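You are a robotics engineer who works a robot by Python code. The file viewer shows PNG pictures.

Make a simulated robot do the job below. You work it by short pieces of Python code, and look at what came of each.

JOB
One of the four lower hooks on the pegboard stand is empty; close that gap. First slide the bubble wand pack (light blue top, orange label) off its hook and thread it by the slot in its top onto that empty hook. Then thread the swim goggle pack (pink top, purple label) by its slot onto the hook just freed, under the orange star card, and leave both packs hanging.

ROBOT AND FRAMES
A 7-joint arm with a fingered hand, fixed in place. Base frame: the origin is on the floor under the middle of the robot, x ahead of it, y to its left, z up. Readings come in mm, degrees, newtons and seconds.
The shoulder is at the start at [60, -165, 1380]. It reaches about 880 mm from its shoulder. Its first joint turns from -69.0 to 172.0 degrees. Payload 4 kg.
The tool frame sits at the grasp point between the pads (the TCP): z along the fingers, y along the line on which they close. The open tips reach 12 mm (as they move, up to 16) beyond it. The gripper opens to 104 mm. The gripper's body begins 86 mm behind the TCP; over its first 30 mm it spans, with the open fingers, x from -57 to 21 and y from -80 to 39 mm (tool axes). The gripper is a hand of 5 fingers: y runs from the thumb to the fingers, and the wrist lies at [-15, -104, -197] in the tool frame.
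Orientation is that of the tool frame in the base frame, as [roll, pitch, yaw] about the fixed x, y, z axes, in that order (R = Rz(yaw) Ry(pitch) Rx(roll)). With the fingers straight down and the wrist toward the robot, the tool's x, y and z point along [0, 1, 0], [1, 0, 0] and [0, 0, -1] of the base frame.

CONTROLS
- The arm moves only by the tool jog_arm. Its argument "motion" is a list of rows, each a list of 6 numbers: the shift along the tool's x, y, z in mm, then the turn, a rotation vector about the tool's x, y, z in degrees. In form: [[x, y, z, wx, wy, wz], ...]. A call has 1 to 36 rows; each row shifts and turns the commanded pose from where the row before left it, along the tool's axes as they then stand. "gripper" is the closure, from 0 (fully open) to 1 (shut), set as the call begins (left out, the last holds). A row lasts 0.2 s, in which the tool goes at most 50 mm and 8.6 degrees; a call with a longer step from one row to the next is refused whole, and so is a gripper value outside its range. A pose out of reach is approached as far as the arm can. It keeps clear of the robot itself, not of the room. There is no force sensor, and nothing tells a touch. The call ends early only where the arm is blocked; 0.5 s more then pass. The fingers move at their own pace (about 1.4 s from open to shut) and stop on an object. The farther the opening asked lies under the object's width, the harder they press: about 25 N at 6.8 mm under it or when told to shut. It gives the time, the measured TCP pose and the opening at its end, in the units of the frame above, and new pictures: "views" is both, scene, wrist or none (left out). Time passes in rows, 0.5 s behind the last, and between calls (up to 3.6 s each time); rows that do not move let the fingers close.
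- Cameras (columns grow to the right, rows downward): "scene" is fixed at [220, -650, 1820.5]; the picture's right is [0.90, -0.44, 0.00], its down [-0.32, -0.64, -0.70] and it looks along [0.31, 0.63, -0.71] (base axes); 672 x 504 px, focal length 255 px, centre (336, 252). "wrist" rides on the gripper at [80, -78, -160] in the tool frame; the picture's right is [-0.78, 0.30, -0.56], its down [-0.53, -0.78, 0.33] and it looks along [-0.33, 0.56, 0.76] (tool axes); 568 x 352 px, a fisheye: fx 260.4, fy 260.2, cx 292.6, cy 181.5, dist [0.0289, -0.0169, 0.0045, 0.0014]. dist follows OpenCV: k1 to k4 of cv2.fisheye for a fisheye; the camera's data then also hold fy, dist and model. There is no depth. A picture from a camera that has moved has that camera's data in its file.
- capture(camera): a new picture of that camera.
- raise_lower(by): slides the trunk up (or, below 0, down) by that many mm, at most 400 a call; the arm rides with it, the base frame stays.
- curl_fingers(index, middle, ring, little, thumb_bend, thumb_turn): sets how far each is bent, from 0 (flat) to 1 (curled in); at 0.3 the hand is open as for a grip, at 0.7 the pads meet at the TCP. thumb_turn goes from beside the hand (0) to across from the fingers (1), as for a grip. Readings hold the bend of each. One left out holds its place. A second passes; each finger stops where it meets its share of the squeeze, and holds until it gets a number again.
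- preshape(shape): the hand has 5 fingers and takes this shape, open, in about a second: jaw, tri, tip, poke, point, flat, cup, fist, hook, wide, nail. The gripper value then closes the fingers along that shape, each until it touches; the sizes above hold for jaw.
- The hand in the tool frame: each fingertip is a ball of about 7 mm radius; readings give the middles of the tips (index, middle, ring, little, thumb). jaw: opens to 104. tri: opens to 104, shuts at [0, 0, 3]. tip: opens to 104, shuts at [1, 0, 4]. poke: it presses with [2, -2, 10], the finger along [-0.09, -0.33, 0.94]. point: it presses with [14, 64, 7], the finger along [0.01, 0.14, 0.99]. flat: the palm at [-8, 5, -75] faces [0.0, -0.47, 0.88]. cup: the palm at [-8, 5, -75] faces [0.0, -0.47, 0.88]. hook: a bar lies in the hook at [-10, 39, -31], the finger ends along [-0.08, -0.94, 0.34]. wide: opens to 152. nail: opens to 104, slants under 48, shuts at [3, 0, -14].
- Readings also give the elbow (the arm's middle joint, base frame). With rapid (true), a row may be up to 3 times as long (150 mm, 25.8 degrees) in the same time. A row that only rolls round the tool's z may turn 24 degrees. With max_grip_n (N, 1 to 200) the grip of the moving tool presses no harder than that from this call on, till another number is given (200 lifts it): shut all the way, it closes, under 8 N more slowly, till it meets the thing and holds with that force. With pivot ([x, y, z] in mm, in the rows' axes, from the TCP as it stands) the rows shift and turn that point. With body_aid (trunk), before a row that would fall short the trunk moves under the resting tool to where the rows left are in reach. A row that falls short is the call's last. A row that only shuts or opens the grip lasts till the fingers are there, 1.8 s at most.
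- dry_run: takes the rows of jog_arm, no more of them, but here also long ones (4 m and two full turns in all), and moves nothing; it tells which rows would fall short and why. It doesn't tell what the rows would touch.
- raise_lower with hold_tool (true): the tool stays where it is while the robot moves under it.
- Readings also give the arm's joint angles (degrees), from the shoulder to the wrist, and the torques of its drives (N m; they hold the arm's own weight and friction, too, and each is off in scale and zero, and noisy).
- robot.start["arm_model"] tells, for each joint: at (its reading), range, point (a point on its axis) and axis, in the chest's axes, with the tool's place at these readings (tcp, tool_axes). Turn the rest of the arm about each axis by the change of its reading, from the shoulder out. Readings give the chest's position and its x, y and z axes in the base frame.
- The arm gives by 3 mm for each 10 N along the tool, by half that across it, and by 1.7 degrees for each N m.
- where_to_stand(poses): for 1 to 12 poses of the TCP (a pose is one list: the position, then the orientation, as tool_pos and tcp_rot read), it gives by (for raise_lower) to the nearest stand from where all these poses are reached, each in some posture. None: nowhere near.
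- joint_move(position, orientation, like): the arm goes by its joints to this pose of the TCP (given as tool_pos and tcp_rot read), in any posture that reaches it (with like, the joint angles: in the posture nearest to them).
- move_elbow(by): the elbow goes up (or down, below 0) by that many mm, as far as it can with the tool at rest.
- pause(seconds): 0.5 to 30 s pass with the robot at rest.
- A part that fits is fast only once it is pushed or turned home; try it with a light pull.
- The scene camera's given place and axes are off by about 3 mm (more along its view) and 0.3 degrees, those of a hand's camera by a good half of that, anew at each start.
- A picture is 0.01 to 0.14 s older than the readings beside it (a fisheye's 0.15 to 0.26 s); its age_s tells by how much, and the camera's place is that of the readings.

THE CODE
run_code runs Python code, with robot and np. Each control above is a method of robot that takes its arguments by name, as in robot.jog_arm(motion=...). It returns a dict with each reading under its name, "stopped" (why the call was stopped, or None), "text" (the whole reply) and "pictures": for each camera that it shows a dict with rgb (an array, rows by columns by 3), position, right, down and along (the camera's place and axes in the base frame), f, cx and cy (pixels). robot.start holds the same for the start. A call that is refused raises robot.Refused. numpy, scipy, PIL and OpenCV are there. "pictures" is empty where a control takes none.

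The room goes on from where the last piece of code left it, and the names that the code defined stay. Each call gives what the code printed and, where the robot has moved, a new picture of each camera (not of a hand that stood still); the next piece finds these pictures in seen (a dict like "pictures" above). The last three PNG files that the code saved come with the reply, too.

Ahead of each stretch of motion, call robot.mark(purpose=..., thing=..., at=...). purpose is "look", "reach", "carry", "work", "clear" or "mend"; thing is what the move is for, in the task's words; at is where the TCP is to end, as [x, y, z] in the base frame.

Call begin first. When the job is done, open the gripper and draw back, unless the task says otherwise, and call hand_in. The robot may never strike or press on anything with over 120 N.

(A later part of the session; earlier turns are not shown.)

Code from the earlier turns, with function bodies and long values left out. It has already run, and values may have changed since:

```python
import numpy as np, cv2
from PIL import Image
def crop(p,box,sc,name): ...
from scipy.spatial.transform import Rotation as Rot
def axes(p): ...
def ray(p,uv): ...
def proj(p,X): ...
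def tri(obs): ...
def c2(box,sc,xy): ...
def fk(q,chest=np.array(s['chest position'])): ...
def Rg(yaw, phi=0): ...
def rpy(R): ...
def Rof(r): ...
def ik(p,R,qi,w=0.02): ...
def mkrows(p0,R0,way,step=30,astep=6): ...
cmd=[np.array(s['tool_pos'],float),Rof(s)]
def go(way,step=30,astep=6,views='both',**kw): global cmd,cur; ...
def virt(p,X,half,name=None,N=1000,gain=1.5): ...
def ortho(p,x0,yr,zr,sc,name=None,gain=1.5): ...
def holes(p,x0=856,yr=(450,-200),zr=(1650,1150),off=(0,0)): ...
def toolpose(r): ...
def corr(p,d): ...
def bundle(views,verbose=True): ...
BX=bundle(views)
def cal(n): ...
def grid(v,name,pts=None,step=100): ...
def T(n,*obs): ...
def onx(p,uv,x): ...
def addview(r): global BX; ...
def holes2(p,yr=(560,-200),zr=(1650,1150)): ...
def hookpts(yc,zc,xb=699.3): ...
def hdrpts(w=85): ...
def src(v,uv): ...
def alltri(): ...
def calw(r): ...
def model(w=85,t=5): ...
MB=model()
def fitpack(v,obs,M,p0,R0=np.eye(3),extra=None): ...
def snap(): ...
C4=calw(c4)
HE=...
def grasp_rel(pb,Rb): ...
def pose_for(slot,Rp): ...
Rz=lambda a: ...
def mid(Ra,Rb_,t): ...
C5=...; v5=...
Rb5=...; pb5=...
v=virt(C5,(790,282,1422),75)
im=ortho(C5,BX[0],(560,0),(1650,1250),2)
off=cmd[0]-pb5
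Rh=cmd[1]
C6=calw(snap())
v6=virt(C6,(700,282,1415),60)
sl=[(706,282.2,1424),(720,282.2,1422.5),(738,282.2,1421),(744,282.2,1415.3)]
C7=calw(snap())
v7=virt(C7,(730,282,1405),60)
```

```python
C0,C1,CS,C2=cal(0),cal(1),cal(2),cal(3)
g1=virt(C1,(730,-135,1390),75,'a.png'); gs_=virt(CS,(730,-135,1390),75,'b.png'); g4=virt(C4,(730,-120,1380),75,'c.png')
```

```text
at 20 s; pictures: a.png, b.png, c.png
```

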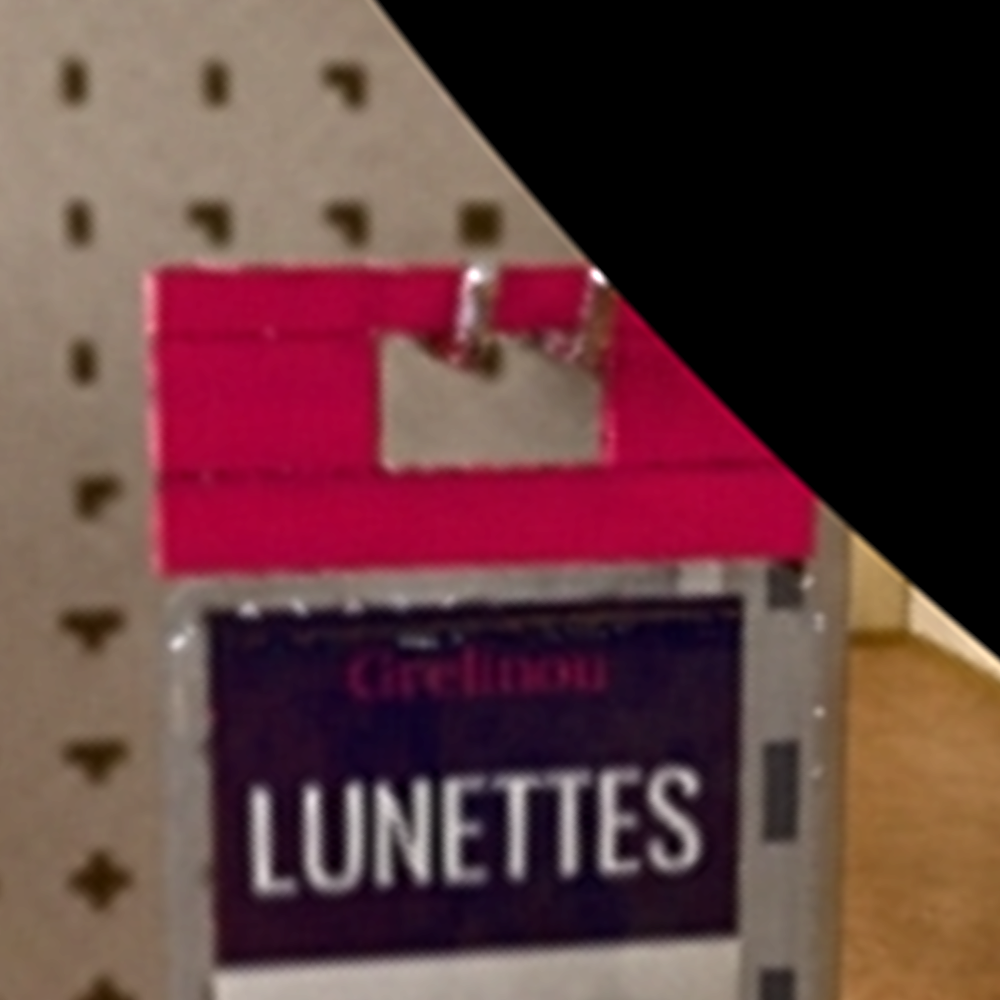

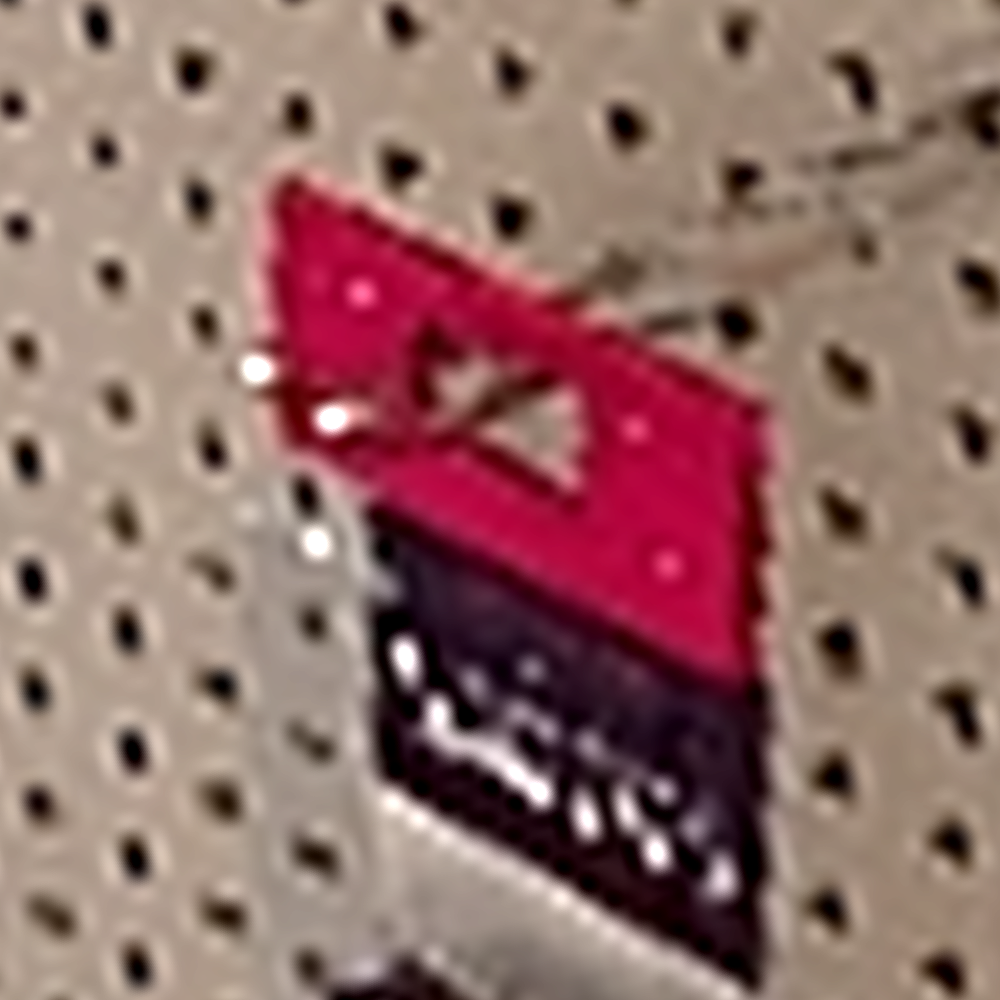

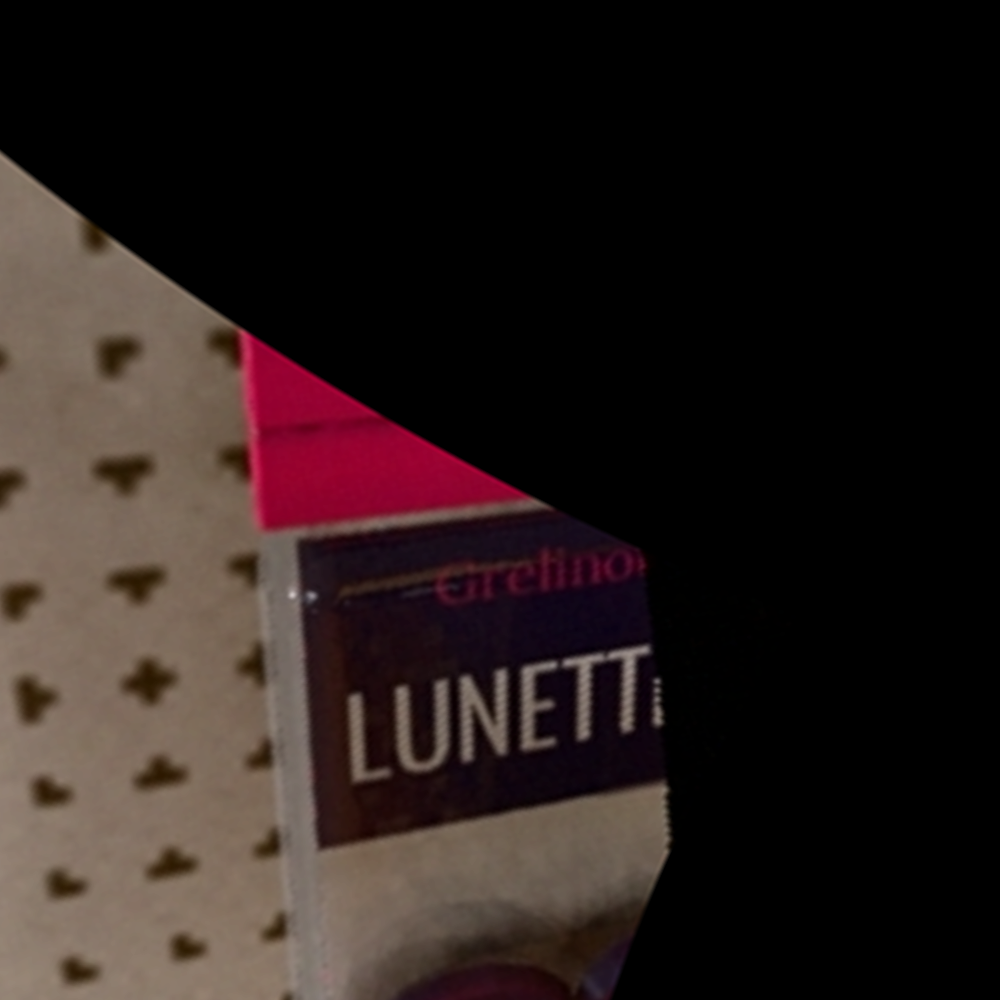

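```python
ims=[]
for x in (800,820,840):
    ims.append(np.hstack([ortho(c,x,(-150,-290),(1600,1200),2.5) for c in (C0,C1,CS)]))
for n,im in zip('abc',ims): Image.fromarray(im).save(n+'.png')
```

```text
at 20 s; pictures: a.png, b.png, c.png
```

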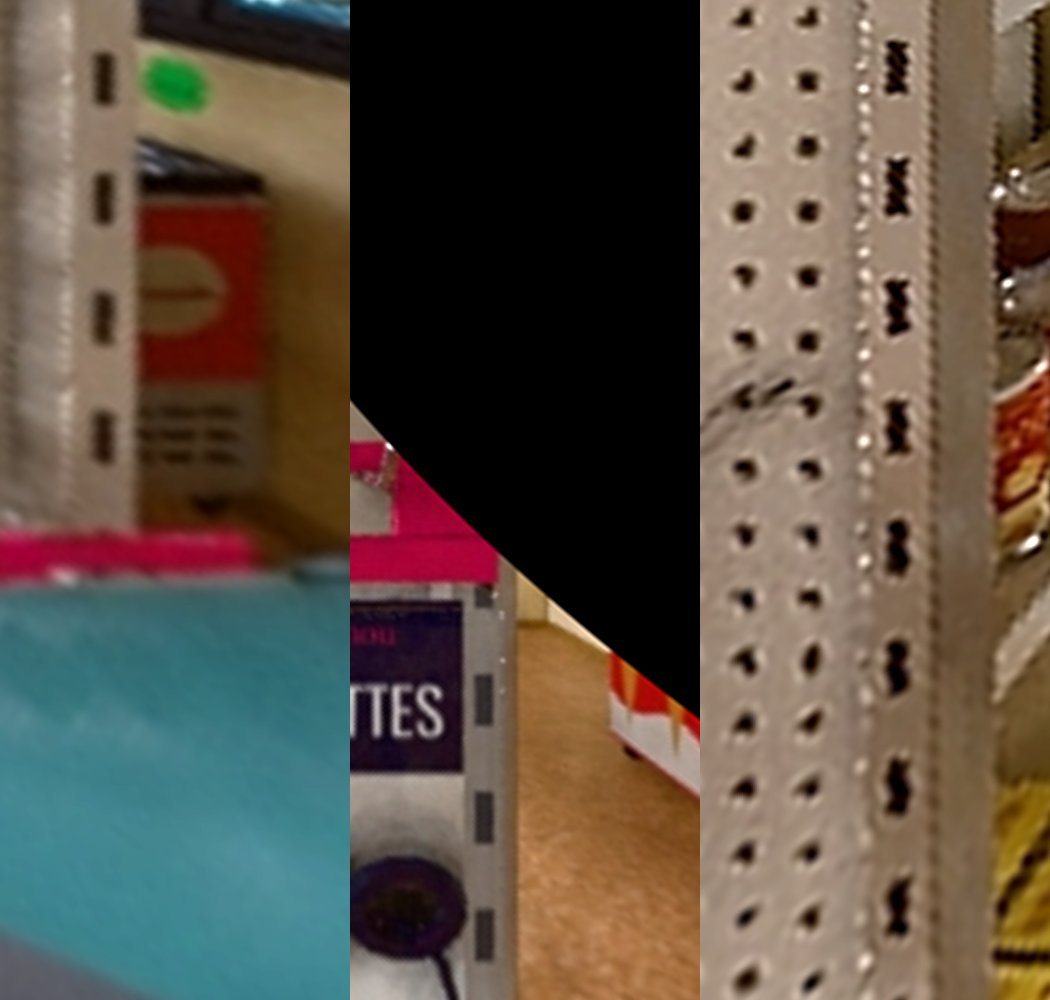

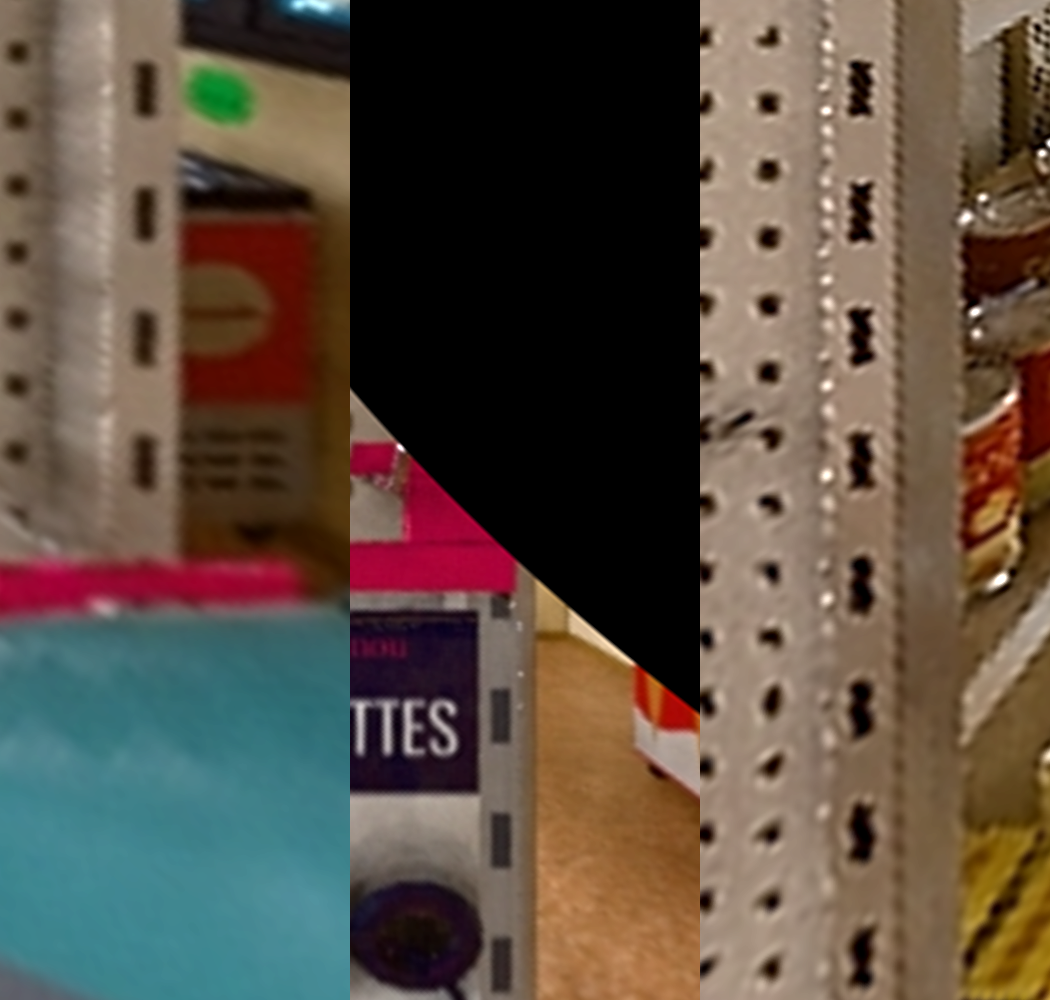

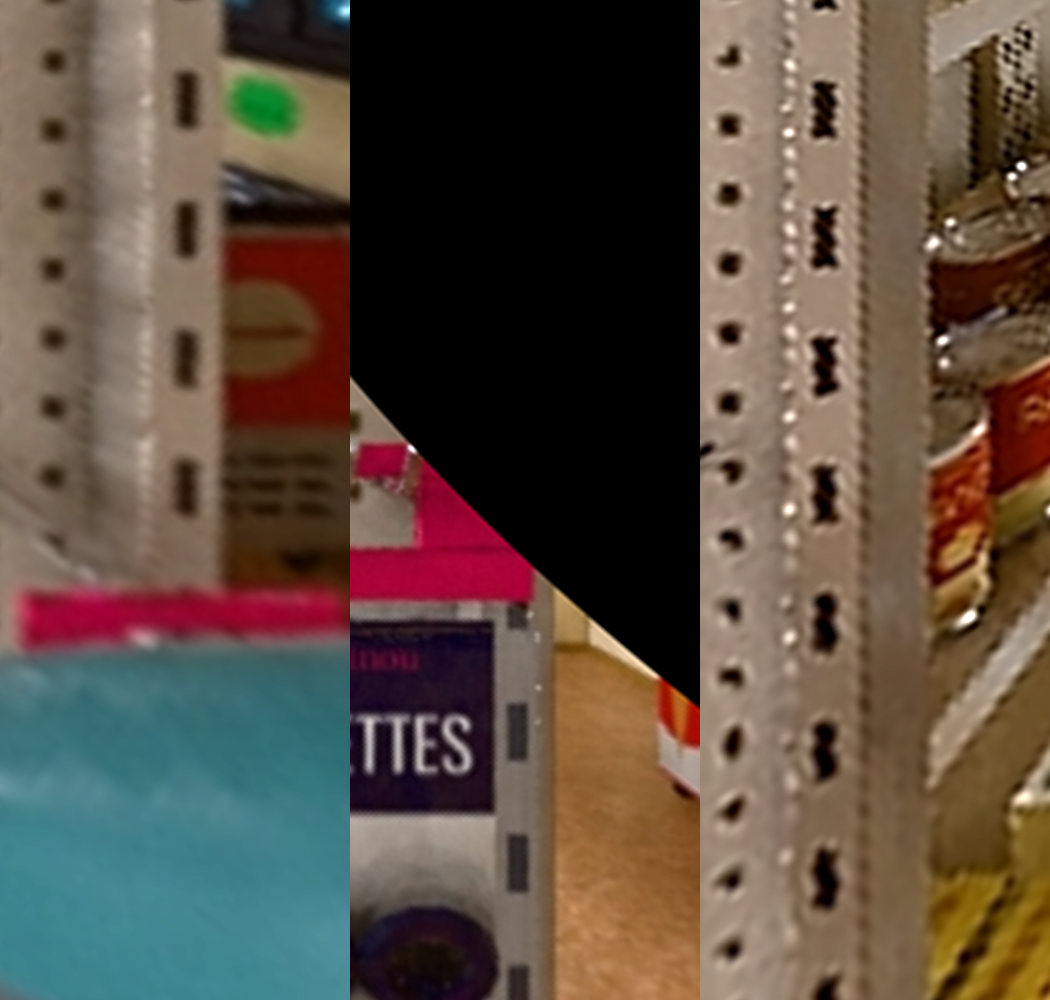

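```python
T('g TL',(g1,(147,270)),(gs_,(268,185)))
T('g BL',(g1,(160,578)),(gs_,(285,450)),(g4,(263,532)))
T('g BR',(g1,(815,556)),(gs_,(748,690)))
T('g tipL',(g1,(478,275)),(gs_,(258,370)))
T('g tipR',(g1,(598,277)),(gs_,(333,418)))
T('g labBL',(g1,(217,968)),(gs_,(378,775)),(g4,(320,850)))
T('g labBR',(g1,(740,935)),(gs_,(760,1000)))
print([onx(g1,uv,729.3) for uv in [(147,270),(160,578),(815,556),(380,335),(385,470),(610,465)]])
robot.mark(purpose='clear',thing='bubble wand pack',at=[640,195,1341])
r8=robot.jog_arm(motion=[[0,0,0,0,0,0]],gripper=0.35,views='wrist'); print(r8['text'])
C8=calw(snap()); v8=virt(C8,(740,282,1370),90,'a.png')
```

```text
g TL [ 730.7  -83.9 1424.3] [array([0.7, 1. ]), array([-0.5, -1.1])]
g BL [ 731.9  -84.9 1378.6] [array([3. , 5.2]), array([-1.3, -7.2]), array([1.2, 1.6])]
g BR [ 730.9 -185.3 1379.3] [array([2. , 3.3]), array([-0.4, -4.1])]
g tipL [ 690.4 -125.5 1424.3] [array([0.7, 1. ]), array([-0.3, -1. ])]
g tipR [ 690.2 -141.2 1423.5] [array([3.1, 4.9]), array([-1.4, -5. ])]
g labBL [ 744.5  -91.8 1313.4] [array([0.8, 1.3]), array([-1.1,  1.4]), array([-0.9, -2.8])]
g labBR [ 743.6 -178.1 1313.5] [array([0.8, 1.6]), array([ 0.1, -1.9])]
[array([ 729.3,  -83.9, 1424.4]), array([ 729.3,  -84.5, 1379.8]), array([ 729.3, -184.4, 1380.1]), array([ 729.3, -117.1, 1414.9]), array([ 729.3, -117.6, 1395. ]), array([ 729.3, -151.7, 1395. ])]
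time_s: 22.0
tool_pos: [743.7, 267.4, 1343.8]
tcp_rot: [97.3, -84.9, 162.7]
opening: 67.6
shape: jaw
bend: [0.44, 0.44, 0.44, 0.44, 0.44, 0.99]
fingertips: [[7.4, 40.9, 3.5], [-11.3, 41.5, 4.3], [-27.6, 41.2, -0.3], [-41.6, 42.8, -12.9], [-0.3, -42.4, 2.4]]
joint angles: [73.3, -0.5, -67.8, 55.3, 7.2, -9.0, 141.0]
joint torques: [23.3, -3.09, 4.83, 2.99, -0.19, 0.53, 0.05]
elbow: [388.0, -144.6, 1288.2]
joints allow a turn about the tool's z of: [20.0, -50.0]
trunk travel left (down, up): [-875.0, 35.0]
chest position: [4.4, -1.8, 1380.4]
chest axes: [[1.0, 0.0, -0.0035], [0.0, 1.0, 0.0006], [0.0035, -0.0006, 1.0]]
holes 87 [ 0.62 -0.9   0.61 -0.2  -0.07 -0.11]
at 22 s; pictures: scene, wrist, a.png
```

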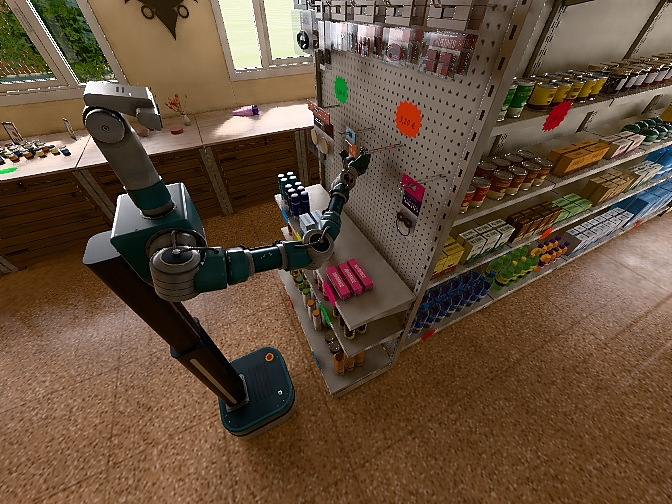

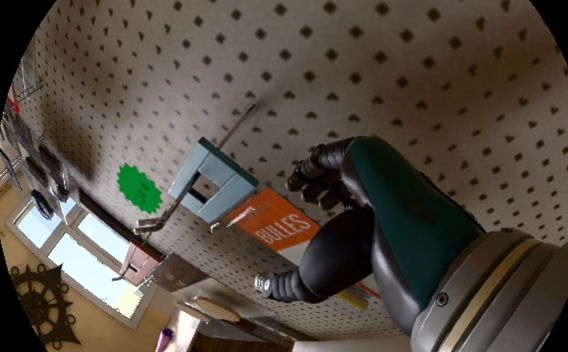

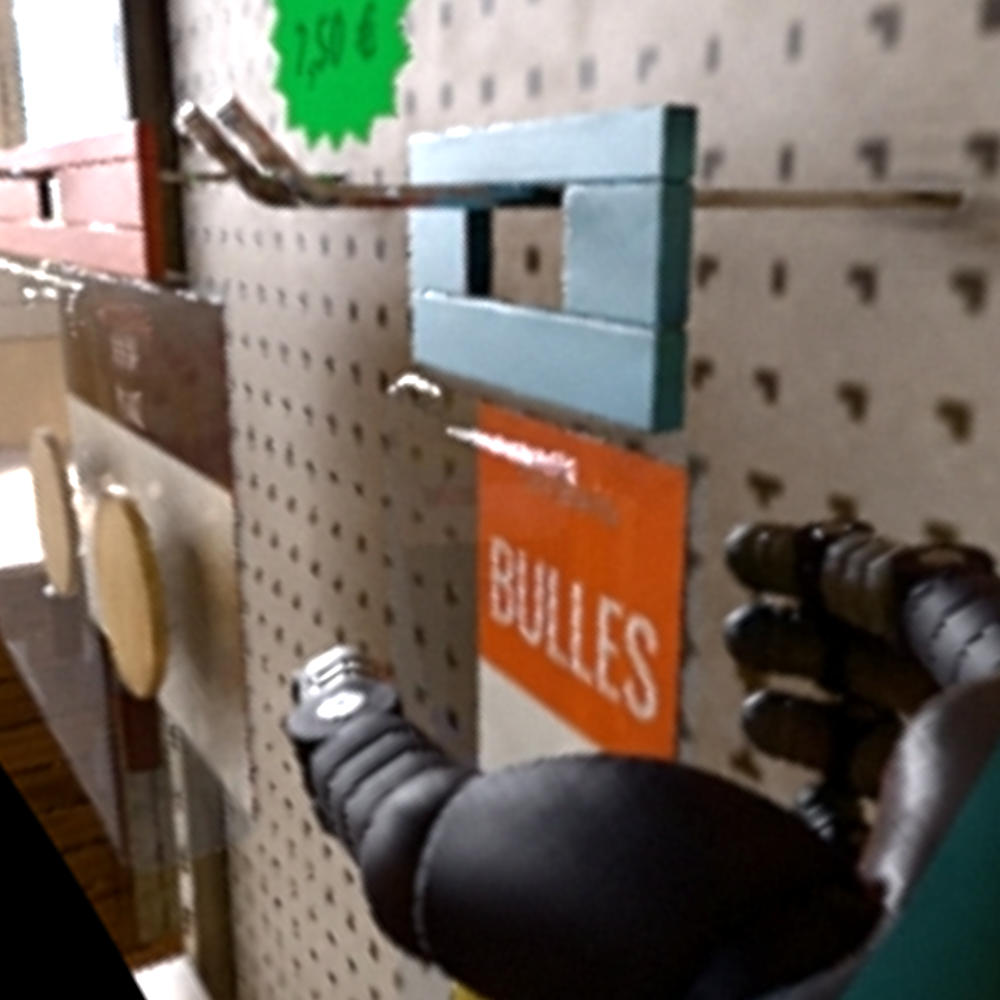

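```python
from scipy.interpolate import PchipInterpolator
def smooth(pts,R1,step):
    P=np.vstack([cmd[0],np.array(pts,float)])
    for _ in range(3):   # corner cutting
        Q=[P[0]]
        for a,b in zip(P[:-1],P[1:]): Q+=[.75*a+.25*b,.25*a+.75*b]
        P=np.array(Q+[P[-1]])
    L=np.r_[0,np.cumsum(np.linalg.norm(np.diff(P,axis=0),axis=1))]
    n=int(np.ceil(L[-1]/step*1.25)); u=np.arange(1,n+1)/n; u=0.5*u+0.5*(3*u**2-2*u**3)
    return [(np.array([np.interp(t*L[-1],L,P[:,k]) for k in range(3)]),mid(cmd[1],R1,t)) for t in u]
Ry=lambda a: Rot.from_euler('y',a,degrees=True).as_matrix()
RG=Ry(-4)@Rg(7)
robot.mark(purpose='clear',thing='bubble wand pack',at=[690,185,1342])
r9=go(smooth([(742,205,1343),(690,185,1342)],cmd[1],20),step=50,views='none')
way=smooth([(622,150,1340),(618,-60,1337),(622,-205,1334),(660,-215,1334)],RG,36)
d=robot.dry_run(motion=mkrows(cmd[0],cmd[1],way,50,6)); print(len(way),d['text'])
if 'every row is in reach' in d['text']:
    robot.mark(purpose='reach',thing='swim goggle pack',at=[660,-215,1334])
    r10=go(way,step=50)
    C10=calw(snap()); v10=virt(C10,(720,-135,1395),70,'a.png'); v10b=virt(C10,(720,190,1370),170,'b.png')
```

```text
time_s: 24.6
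tool_pos: [688.9, 185.5, 1342.4]
tcp_rot: [97.3, -84.9, 162.8]
opening: 67.6
shape: jaw
bend: [0.44, 0.44, 0.44, 0.44, 0.44, 0.99]
fingertips: [[5.2, 40.7, 4.4], [-11.3, 41.5, 4.3], [-27.6, 41.2, -0.3], [-41.6, 42.8, -12.9], [-0.3, -42.4, 2.4]]
joint angles: [68.0, 17.3, -67.4, 82.6, 6.4, -17.9, 143.8]
joint torques: [20.27, -1.94, 6.62, 2.64, -0.5, 0.59, 0.04]
elbow: [368.8, -246.8, 1266.1]
joints allow a turn about the tool's z of: [130.0, -90.0]
trunk travel left (down, up): [-875.0, 35.0]
chest position: [4.9, -0.5, 1379.7]
chest axes: [[1.0, 0.0, -0.0033], [0.0, 1.0, 0.0013], [0.0033, -0.0013, 1.0]]
err [-1.1  0.5  0.4] [-0.  -0.1  0.1]
16 every row is in reach
fingertips at the last pose, as now bent (base frame): [[700.0, -215.0, 1344.0], [701.0, -215.0, 1327.0], [702.0, -219.0, 1310.0], [704.0, -232.0, 1296.0], [618.0, -206.0, 1332.0]]
time_s: 28.3
tool_pos: [658.6, -215.2, 1334.8]
tcp_rot: [83.8, -85.9, 179.3]
opening: 67.6
shape: jaw
bend: [0.44, 0.44, 0.44, 0.44, 0.44, 0.99]
fingertips: [[5.2, 40.7, 4.4], [-11.3, 41.5, 4.3], [-27.6, 41.2, -0.3], [-41.6, 42.8, -12.9], [-0.3, -42.4, 2.4]]
joint angles: [77.5, 64.9, -83.3, 81.4, 10.0, 30.8, 161.5]
joint torques: [15.48, 1.87, 7.47, 0.67, 0.55, 0.16, 0.0]
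elbow: [217.1, -465.0, 1347.6]
joints allow a turn about the tool's z of: [10.0, -90.0]
trunk travel left (down, up): [-875.0, 35.0]
chest position: [3.1, -4.5, 1378.6]
chest axes: [[1.0, 0.0001, -0.0025], [-0.0001, 1.0, 0.0036], [0.0025, -0.0036, 1.0]]
err [-1.4 -0.2  0.8] [-0.1 -0.1  0.1]
holes 27 [ 0.68 -0.95 -0.41  0.05  0.07 -0.05]
at 28 s; pictures: scene, wrist, a.png, b.png
```

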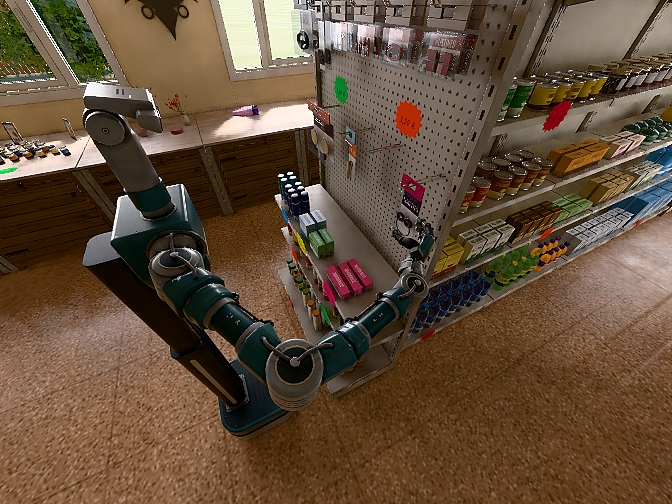

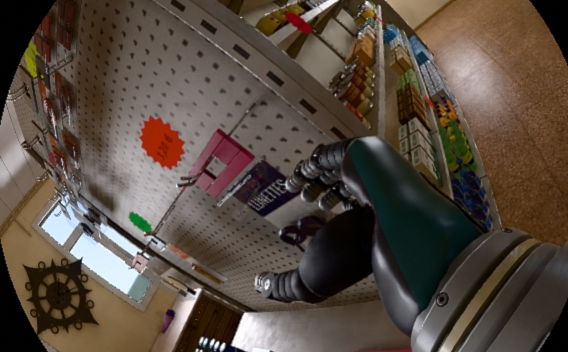

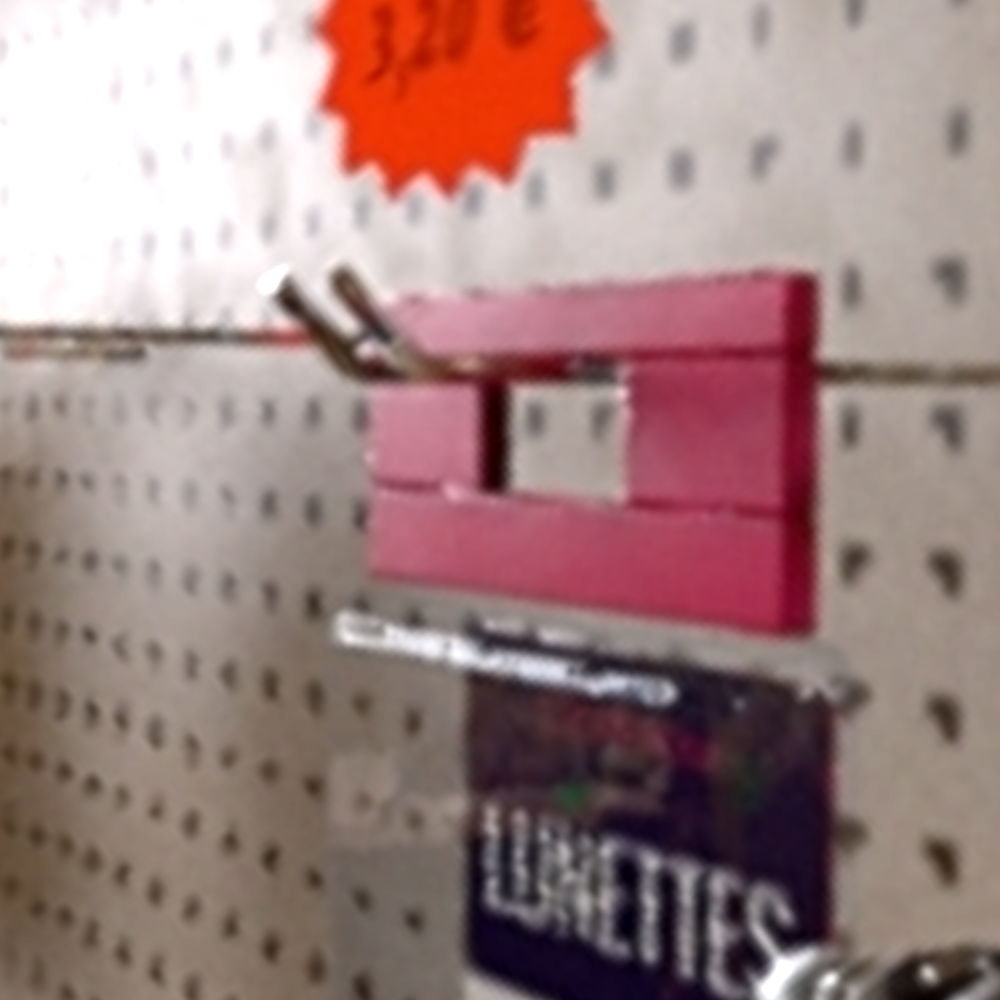

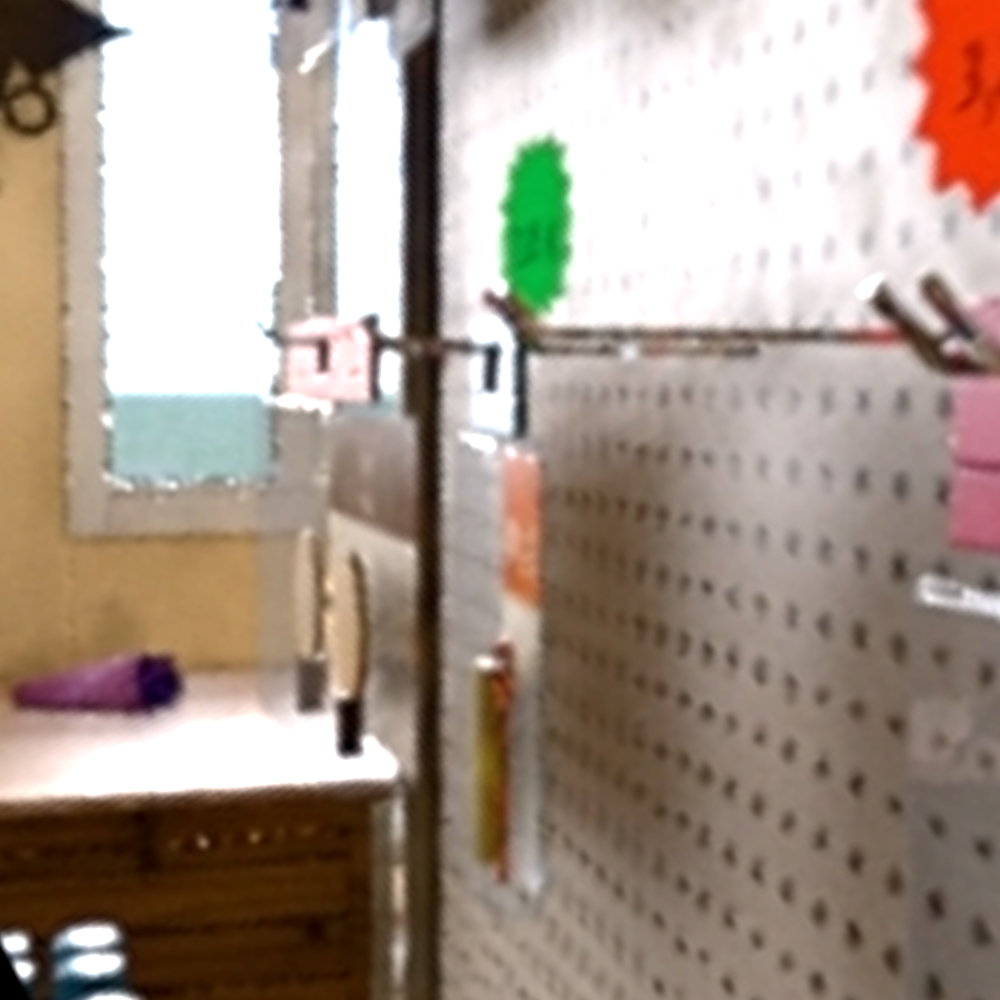

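```python
G={}
G['TR']=T('TR',(gs_,(752,412)),(v10,(785,272)))
G['BL']=T('BL',(g1,(160,578)),(g4,(263,532)),(v10,(368,577)))
G['BR']=T('BR',(g1,(815,556)),(v10,(780,636)))
G['sBL']=T('sBL',(g1,(383,470)),(v10,(478,493)))
G['sBR']=T('sBR',(g1,(612,465)),(v10,(630,506)))
G['sTR']=T('sTR',(g1,(612,333)),(v10,(630,358)))
G['labTL']=T('labTL',(g1,(207,612)),(g4,(298,540)),(v10,(468,625)))
G['labTR']=T('labTR',(g1,(745,593)),(v10,(832,693)))
G['labBL']=T('labBL',(g1,(217,968)),(g4,(320,850)),(v10,(467,972)))
T('tipL',(g1,(478,275)),(v10,(276,283))); T('tipR',(g1,(598,277)),(v10,(340,275)))
T('bendL',(g1,(470,358)),(v10,(352,368))); T('bendR',(g1,(585,358)),(v10,(420,368)))
print('bag front-left',onx(v10,(328,700),718), 'bag back right',onx(v10,(850,690),746))
```

```text
TR [ 729.9 -184.1 1424.9] [array([-8.4,  1.2]), array([ 9.9, -1.5])]
BL [ 728.7  -84.5 1380. ] [array([-0.7, -0.2]), array([0.6, 1.5]), array([ 0.6, -1. ])]
BR [ 728.  -183.9 1380.3] [array([0. , 0.3]), array([ 0. , -0.3])]
sBL [ 728.2 -117.2 1395.1] [array([0. , 0.6]), array([ 0.1, -0.5])]
sBR [ 729.7 -152.1 1394.8] [array([-0.,  1.]), array([ 0.1, -1.1])]
sTR [ 729.7 -151.9 1414.8] [array([-0. ,  0.5]), array([ 0. , -0.5])]
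labTL [ 743.6  -91.4 1371.7] [array([ 0.3, -0.2]), array([-0.3,  0.8]), array([ 0.2, -0.5])]
labTR [ 743.1 -177.6 1371.5] [array([0.1, 2.3]), array([ 0.4, -2.8])]
labBL [ 743.1  -91.7 1313.8] [array([0.3, 1.8]), array([-0.1, -0.3]), array([ 0.3, -1.4])]
tipL [ 690.  -125.3 1424.6] [array([ 0.1, -1.2]), array([-0. ,  1.1])]
tipR [ 690.9 -141.  1424.7] [array([ 0.3, -4. ]), array([-0.2,  3.9])]
bendL [ 701.4 -126.  1413.4] [array([ 0. , -0.4]), array([-0. ,  0.4])]
bendR [ 702.5 -141.9 1413.2] [array([ 0. , -0.9]), array([-0.1,  0.9])]
bag front-left [ 718.   -89.7 1361.2] bag back right [ 746.  -177.8 1371.3]
at 28 s; pictures: none, as the robot has not moved
```

```python
O_G=np.array([731.3,-134.3,1405.0]); MG=model(99.5); 
for k in ('labTL','labTR','labBL'): MG[k]=tuple(G[k]-O_G)
way=smooth([(731,-217,1334),(730,-154,1334)],RG,17)
print(np.array([w[0] for w in way]))
robot.mark(purpose='reach',thing='swim goggle pack',at=[730,-154,1334])
r11=go(way,step=50,views='none')
C11=calw(snap()); v11=virt(C11,(725,-135,1375),75); grid(v11,'a.png',np.array(list(MG.values()))+O_G)
```

```text
[[ 668.8 -215.2 1334. ]
 [ 681.1 -215.6 1334. ]
 [ 695.8 -216.  1334. ]
 [ 711.9 -214.2 1334. ]
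 [ 725.5 -205.1 1334. ]
 [ 730.5 -189.8 1334. ]
 [ 730.3 -175.1 1334. ]
 [ 730.1 -162.8 1334. ]
 [ 730.  -154.  1334. ]]
time_s: 30.5
tool_pos: [730.0, -153.7, 1334.7]
tcp_rot: [83.8, -85.9, 179.2]
opening: 67.6
shape: jaw
bend: [0.44, 0.44, 0.44, 0.44, 0.44, 0.99]
fingertips: [[5.2, 40.7, 4.4], [-11.3, 41.5, 4.3], [-27.6, 41.2, -0.3], [-41.6, 42.8, -12.9], [-0.3, -42.4, 2.4]]
joint angles: [79.9, 50.1, -84.1, 68.6, 8.2, 28.5, 162.9]
joint torques: [19.26, 0.91, 6.78, 0.35, 0.4, 0.31, 0.08]
elbow: [288.3, -413.7, 1340.9]
joints allow a turn about the tool's z of: [10.0, -60.0]
trunk travel left (down, up): [-875.0, 35.0]
chest position: [4.2, -3.8, 1378.5]
chest axes: [[1.0, 0.0, -0.003], [0.0, 1.0, 0.0032], [0.003, -0.0032, 1.0]]
err [0.  0.3 0.7] [-0.1 -0.1 -0. ]
holes 64 [ 2.48 -1.96 -1.77 -0.21  0.   -0.18]
at 31 s; pictures: scene, wrist, a.png
```

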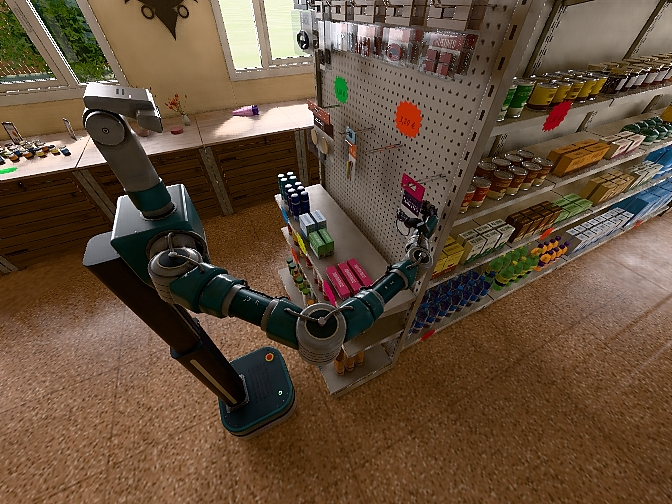

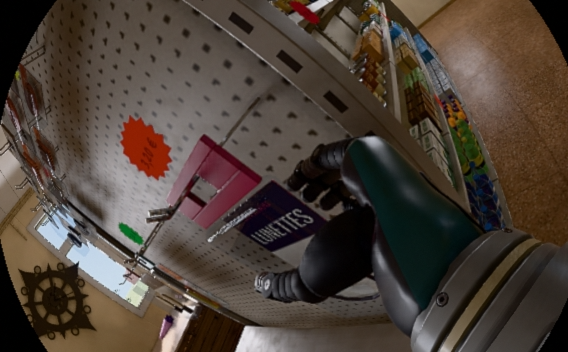

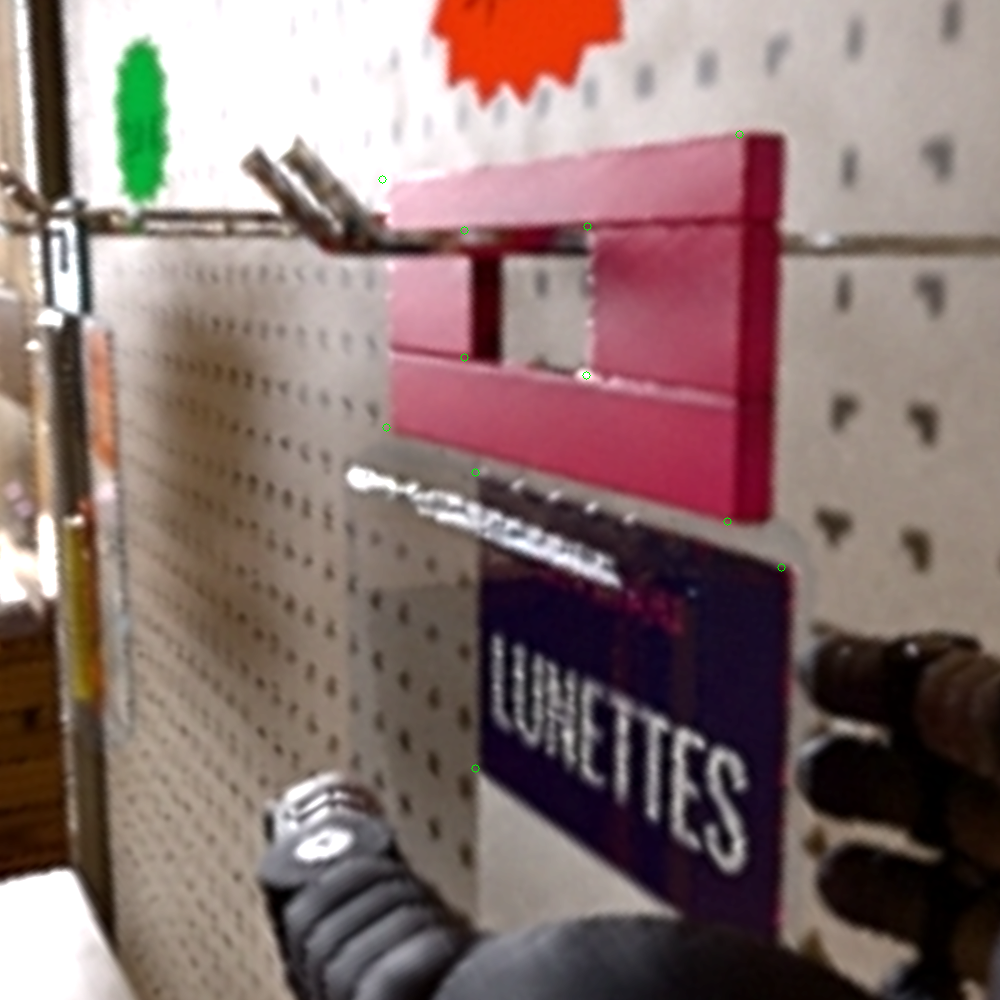

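```python
r12=robot.jog_arm(motion=[[0,0,0,0,0,0]],gripper=1.0,max_grip_n=16); print(r12['text'])
C12=calw(snap()); v12=virt(C12,(725,-135,1375),75); grid(v12,'a.png',np.array(list(MG.values()))+O_G)
```

```text
time_s: 32.7
tool_pos: [730.1, -153.8, 1334.4]
tcp_rot: [83.8, -85.9, 179.3]
opening: 26.2
shape: jaw
bend: [0.61, 0.62, 0.63, 0.65, 0.59, 1.0]
fingertips: [[5.5, 18.9, 3.6], [-11.2, 17.8, 3.6], [-28.3, 15.2, 0.4], [-42.0, 16.0, -12.4], [1.1, -21.0, 3.3]]
joint angles: [79.9, 50.1, -84.2, 68.6, 8.1, 28.5, 162.9]
joint torques: [19.56, 0.59, 6.98, 0.61, 0.49, 0.2, 0.1]
elbow: [288.3, -413.7, 1340.9]
joints allow a turn about the tool's z of: [10.0, -60.0]
trunk travel left (down, up): [-875.0, 35.0]
chest position: [4.4, -3.8, 1378.5]
chest axes: [[1.0, 0.0, -0.0031], [0.0, 1.0, 0.0032], [0.0031, -0.0032, 1.0]]
holes 70 [ 2.36 -1.98 -2.44 -0.19 -0.02 -0.18]
at 33 s; pictures: scene, wrist, a.png
```

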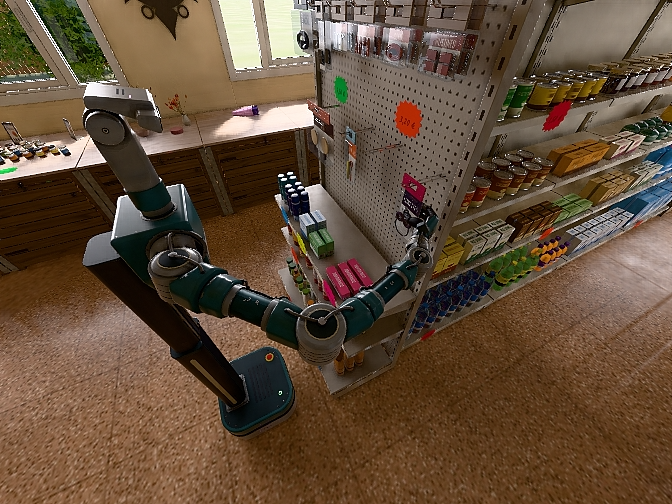

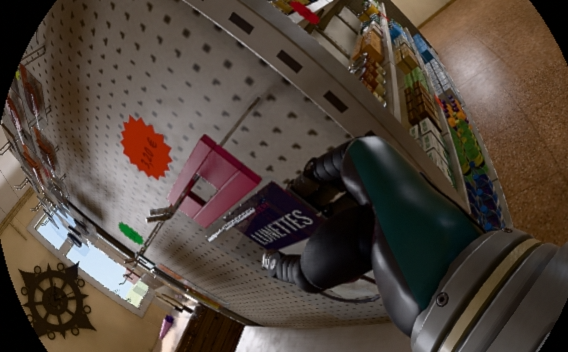

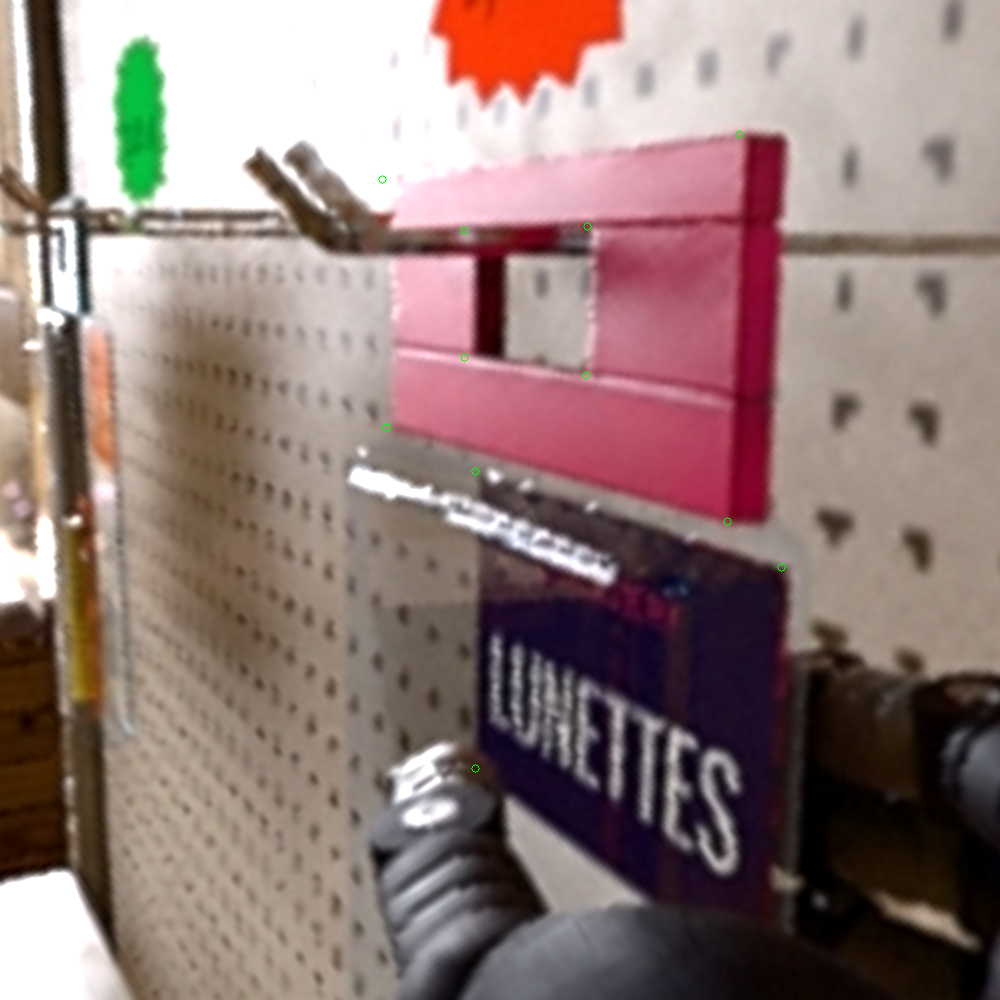

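```python
pg,Rgk=fitpack(v12,{'TR':(748,134),'BR':(730,523),'BL':(392,427),'sBL':(474,356),'sTL':(476,230),'sBR':(594,376),'sTR':(598,227),'labTL':(480,472),'labTR':(786,568)},MG,O_G)
off=cmd[0]-np.array([pg[0],-134.3,1405.0]); Rh=cmd[1]
sl=[(728,-134.1,1411),(716,-134,1413.3),(705,-134,1414.5),(697,-133.8,1419),(689,-133.6,1424),(679,-133.5,1426),(666,-133.5,1427)]
robot.mark(purpose='work',thing='swim goggle pack, slide off its hook',at=[float(x) for x in np.array(sl[-1])+off])
r13=go([(np.array(q)+off,Rh) for q in sl],step=8,views='none')
C13=calw(snap()); v13=virt(C13,(680,-135,1400),75); grid(v13,'a.png',np.array(list(MG.values()))@Rgk.T+sl[-1])
HM=np.array([(690.8,103.3,1436),(702.2,103.2,1424.3),(730,103.2,1424.3),(690.8,87.5,1436),(702.2,87.3,1424.3),(730,87.3,1424.3)])
v=virt(C13,(700,95,1425),45); grid(v,'b.png',HM)
```

```text
slot [ 732.7 -134.6 1404.9] rot [ 0.1  1.  -0.5] rms px 1.2 sd [0.6 0.9 0.2 0.2 0.5 0.3]
time_s: 35.7
tool_pos: [661.9, -151.9, 1355.5]
tcp_rot: [83.8, -85.9, 179.2]
opening: 23.0
shape: jaw
bend: [0.61, 0.62, 0.64, 0.65, 0.59, 1.0]
fingertips: [[6.3, 19.1, 3.5], [-12.3, 16.9, 4.4], [-27.5, 15.9, -0.2], [-42.7, 16.3, -11.3], [0.2, -21.4, 3.2]]
joint angles: [80.0, 61.6, -83.9, 88.2, 10.9, 20.3, 161.1]
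joint torques: [16.58, 0.46, 7.73, 0.24, 0.39, 0.37, 0.08]
elbow: [235.3, -455.1, 1351.8]
joints allow a turn about the tool's z of: [10.0, -100.0]
trunk travel left (down, up): [-875.0, 35.0]
chest position: [3.4, -4.6, 1380.9]
chest axes: [[1.0, 0.0, -0.0024], [0.0, 1.0, 0.0035], [0.0024, -0.0035, 1.0]]
err [-1.4  1.3 -0.5] [-0.1 -0.1 -0. ]
holes 53 [ 1.26 -2.55  0.29 -0.1   0.01 -0.06]
at 36 s; pictures: scene, wrist, a.png, b.png
```

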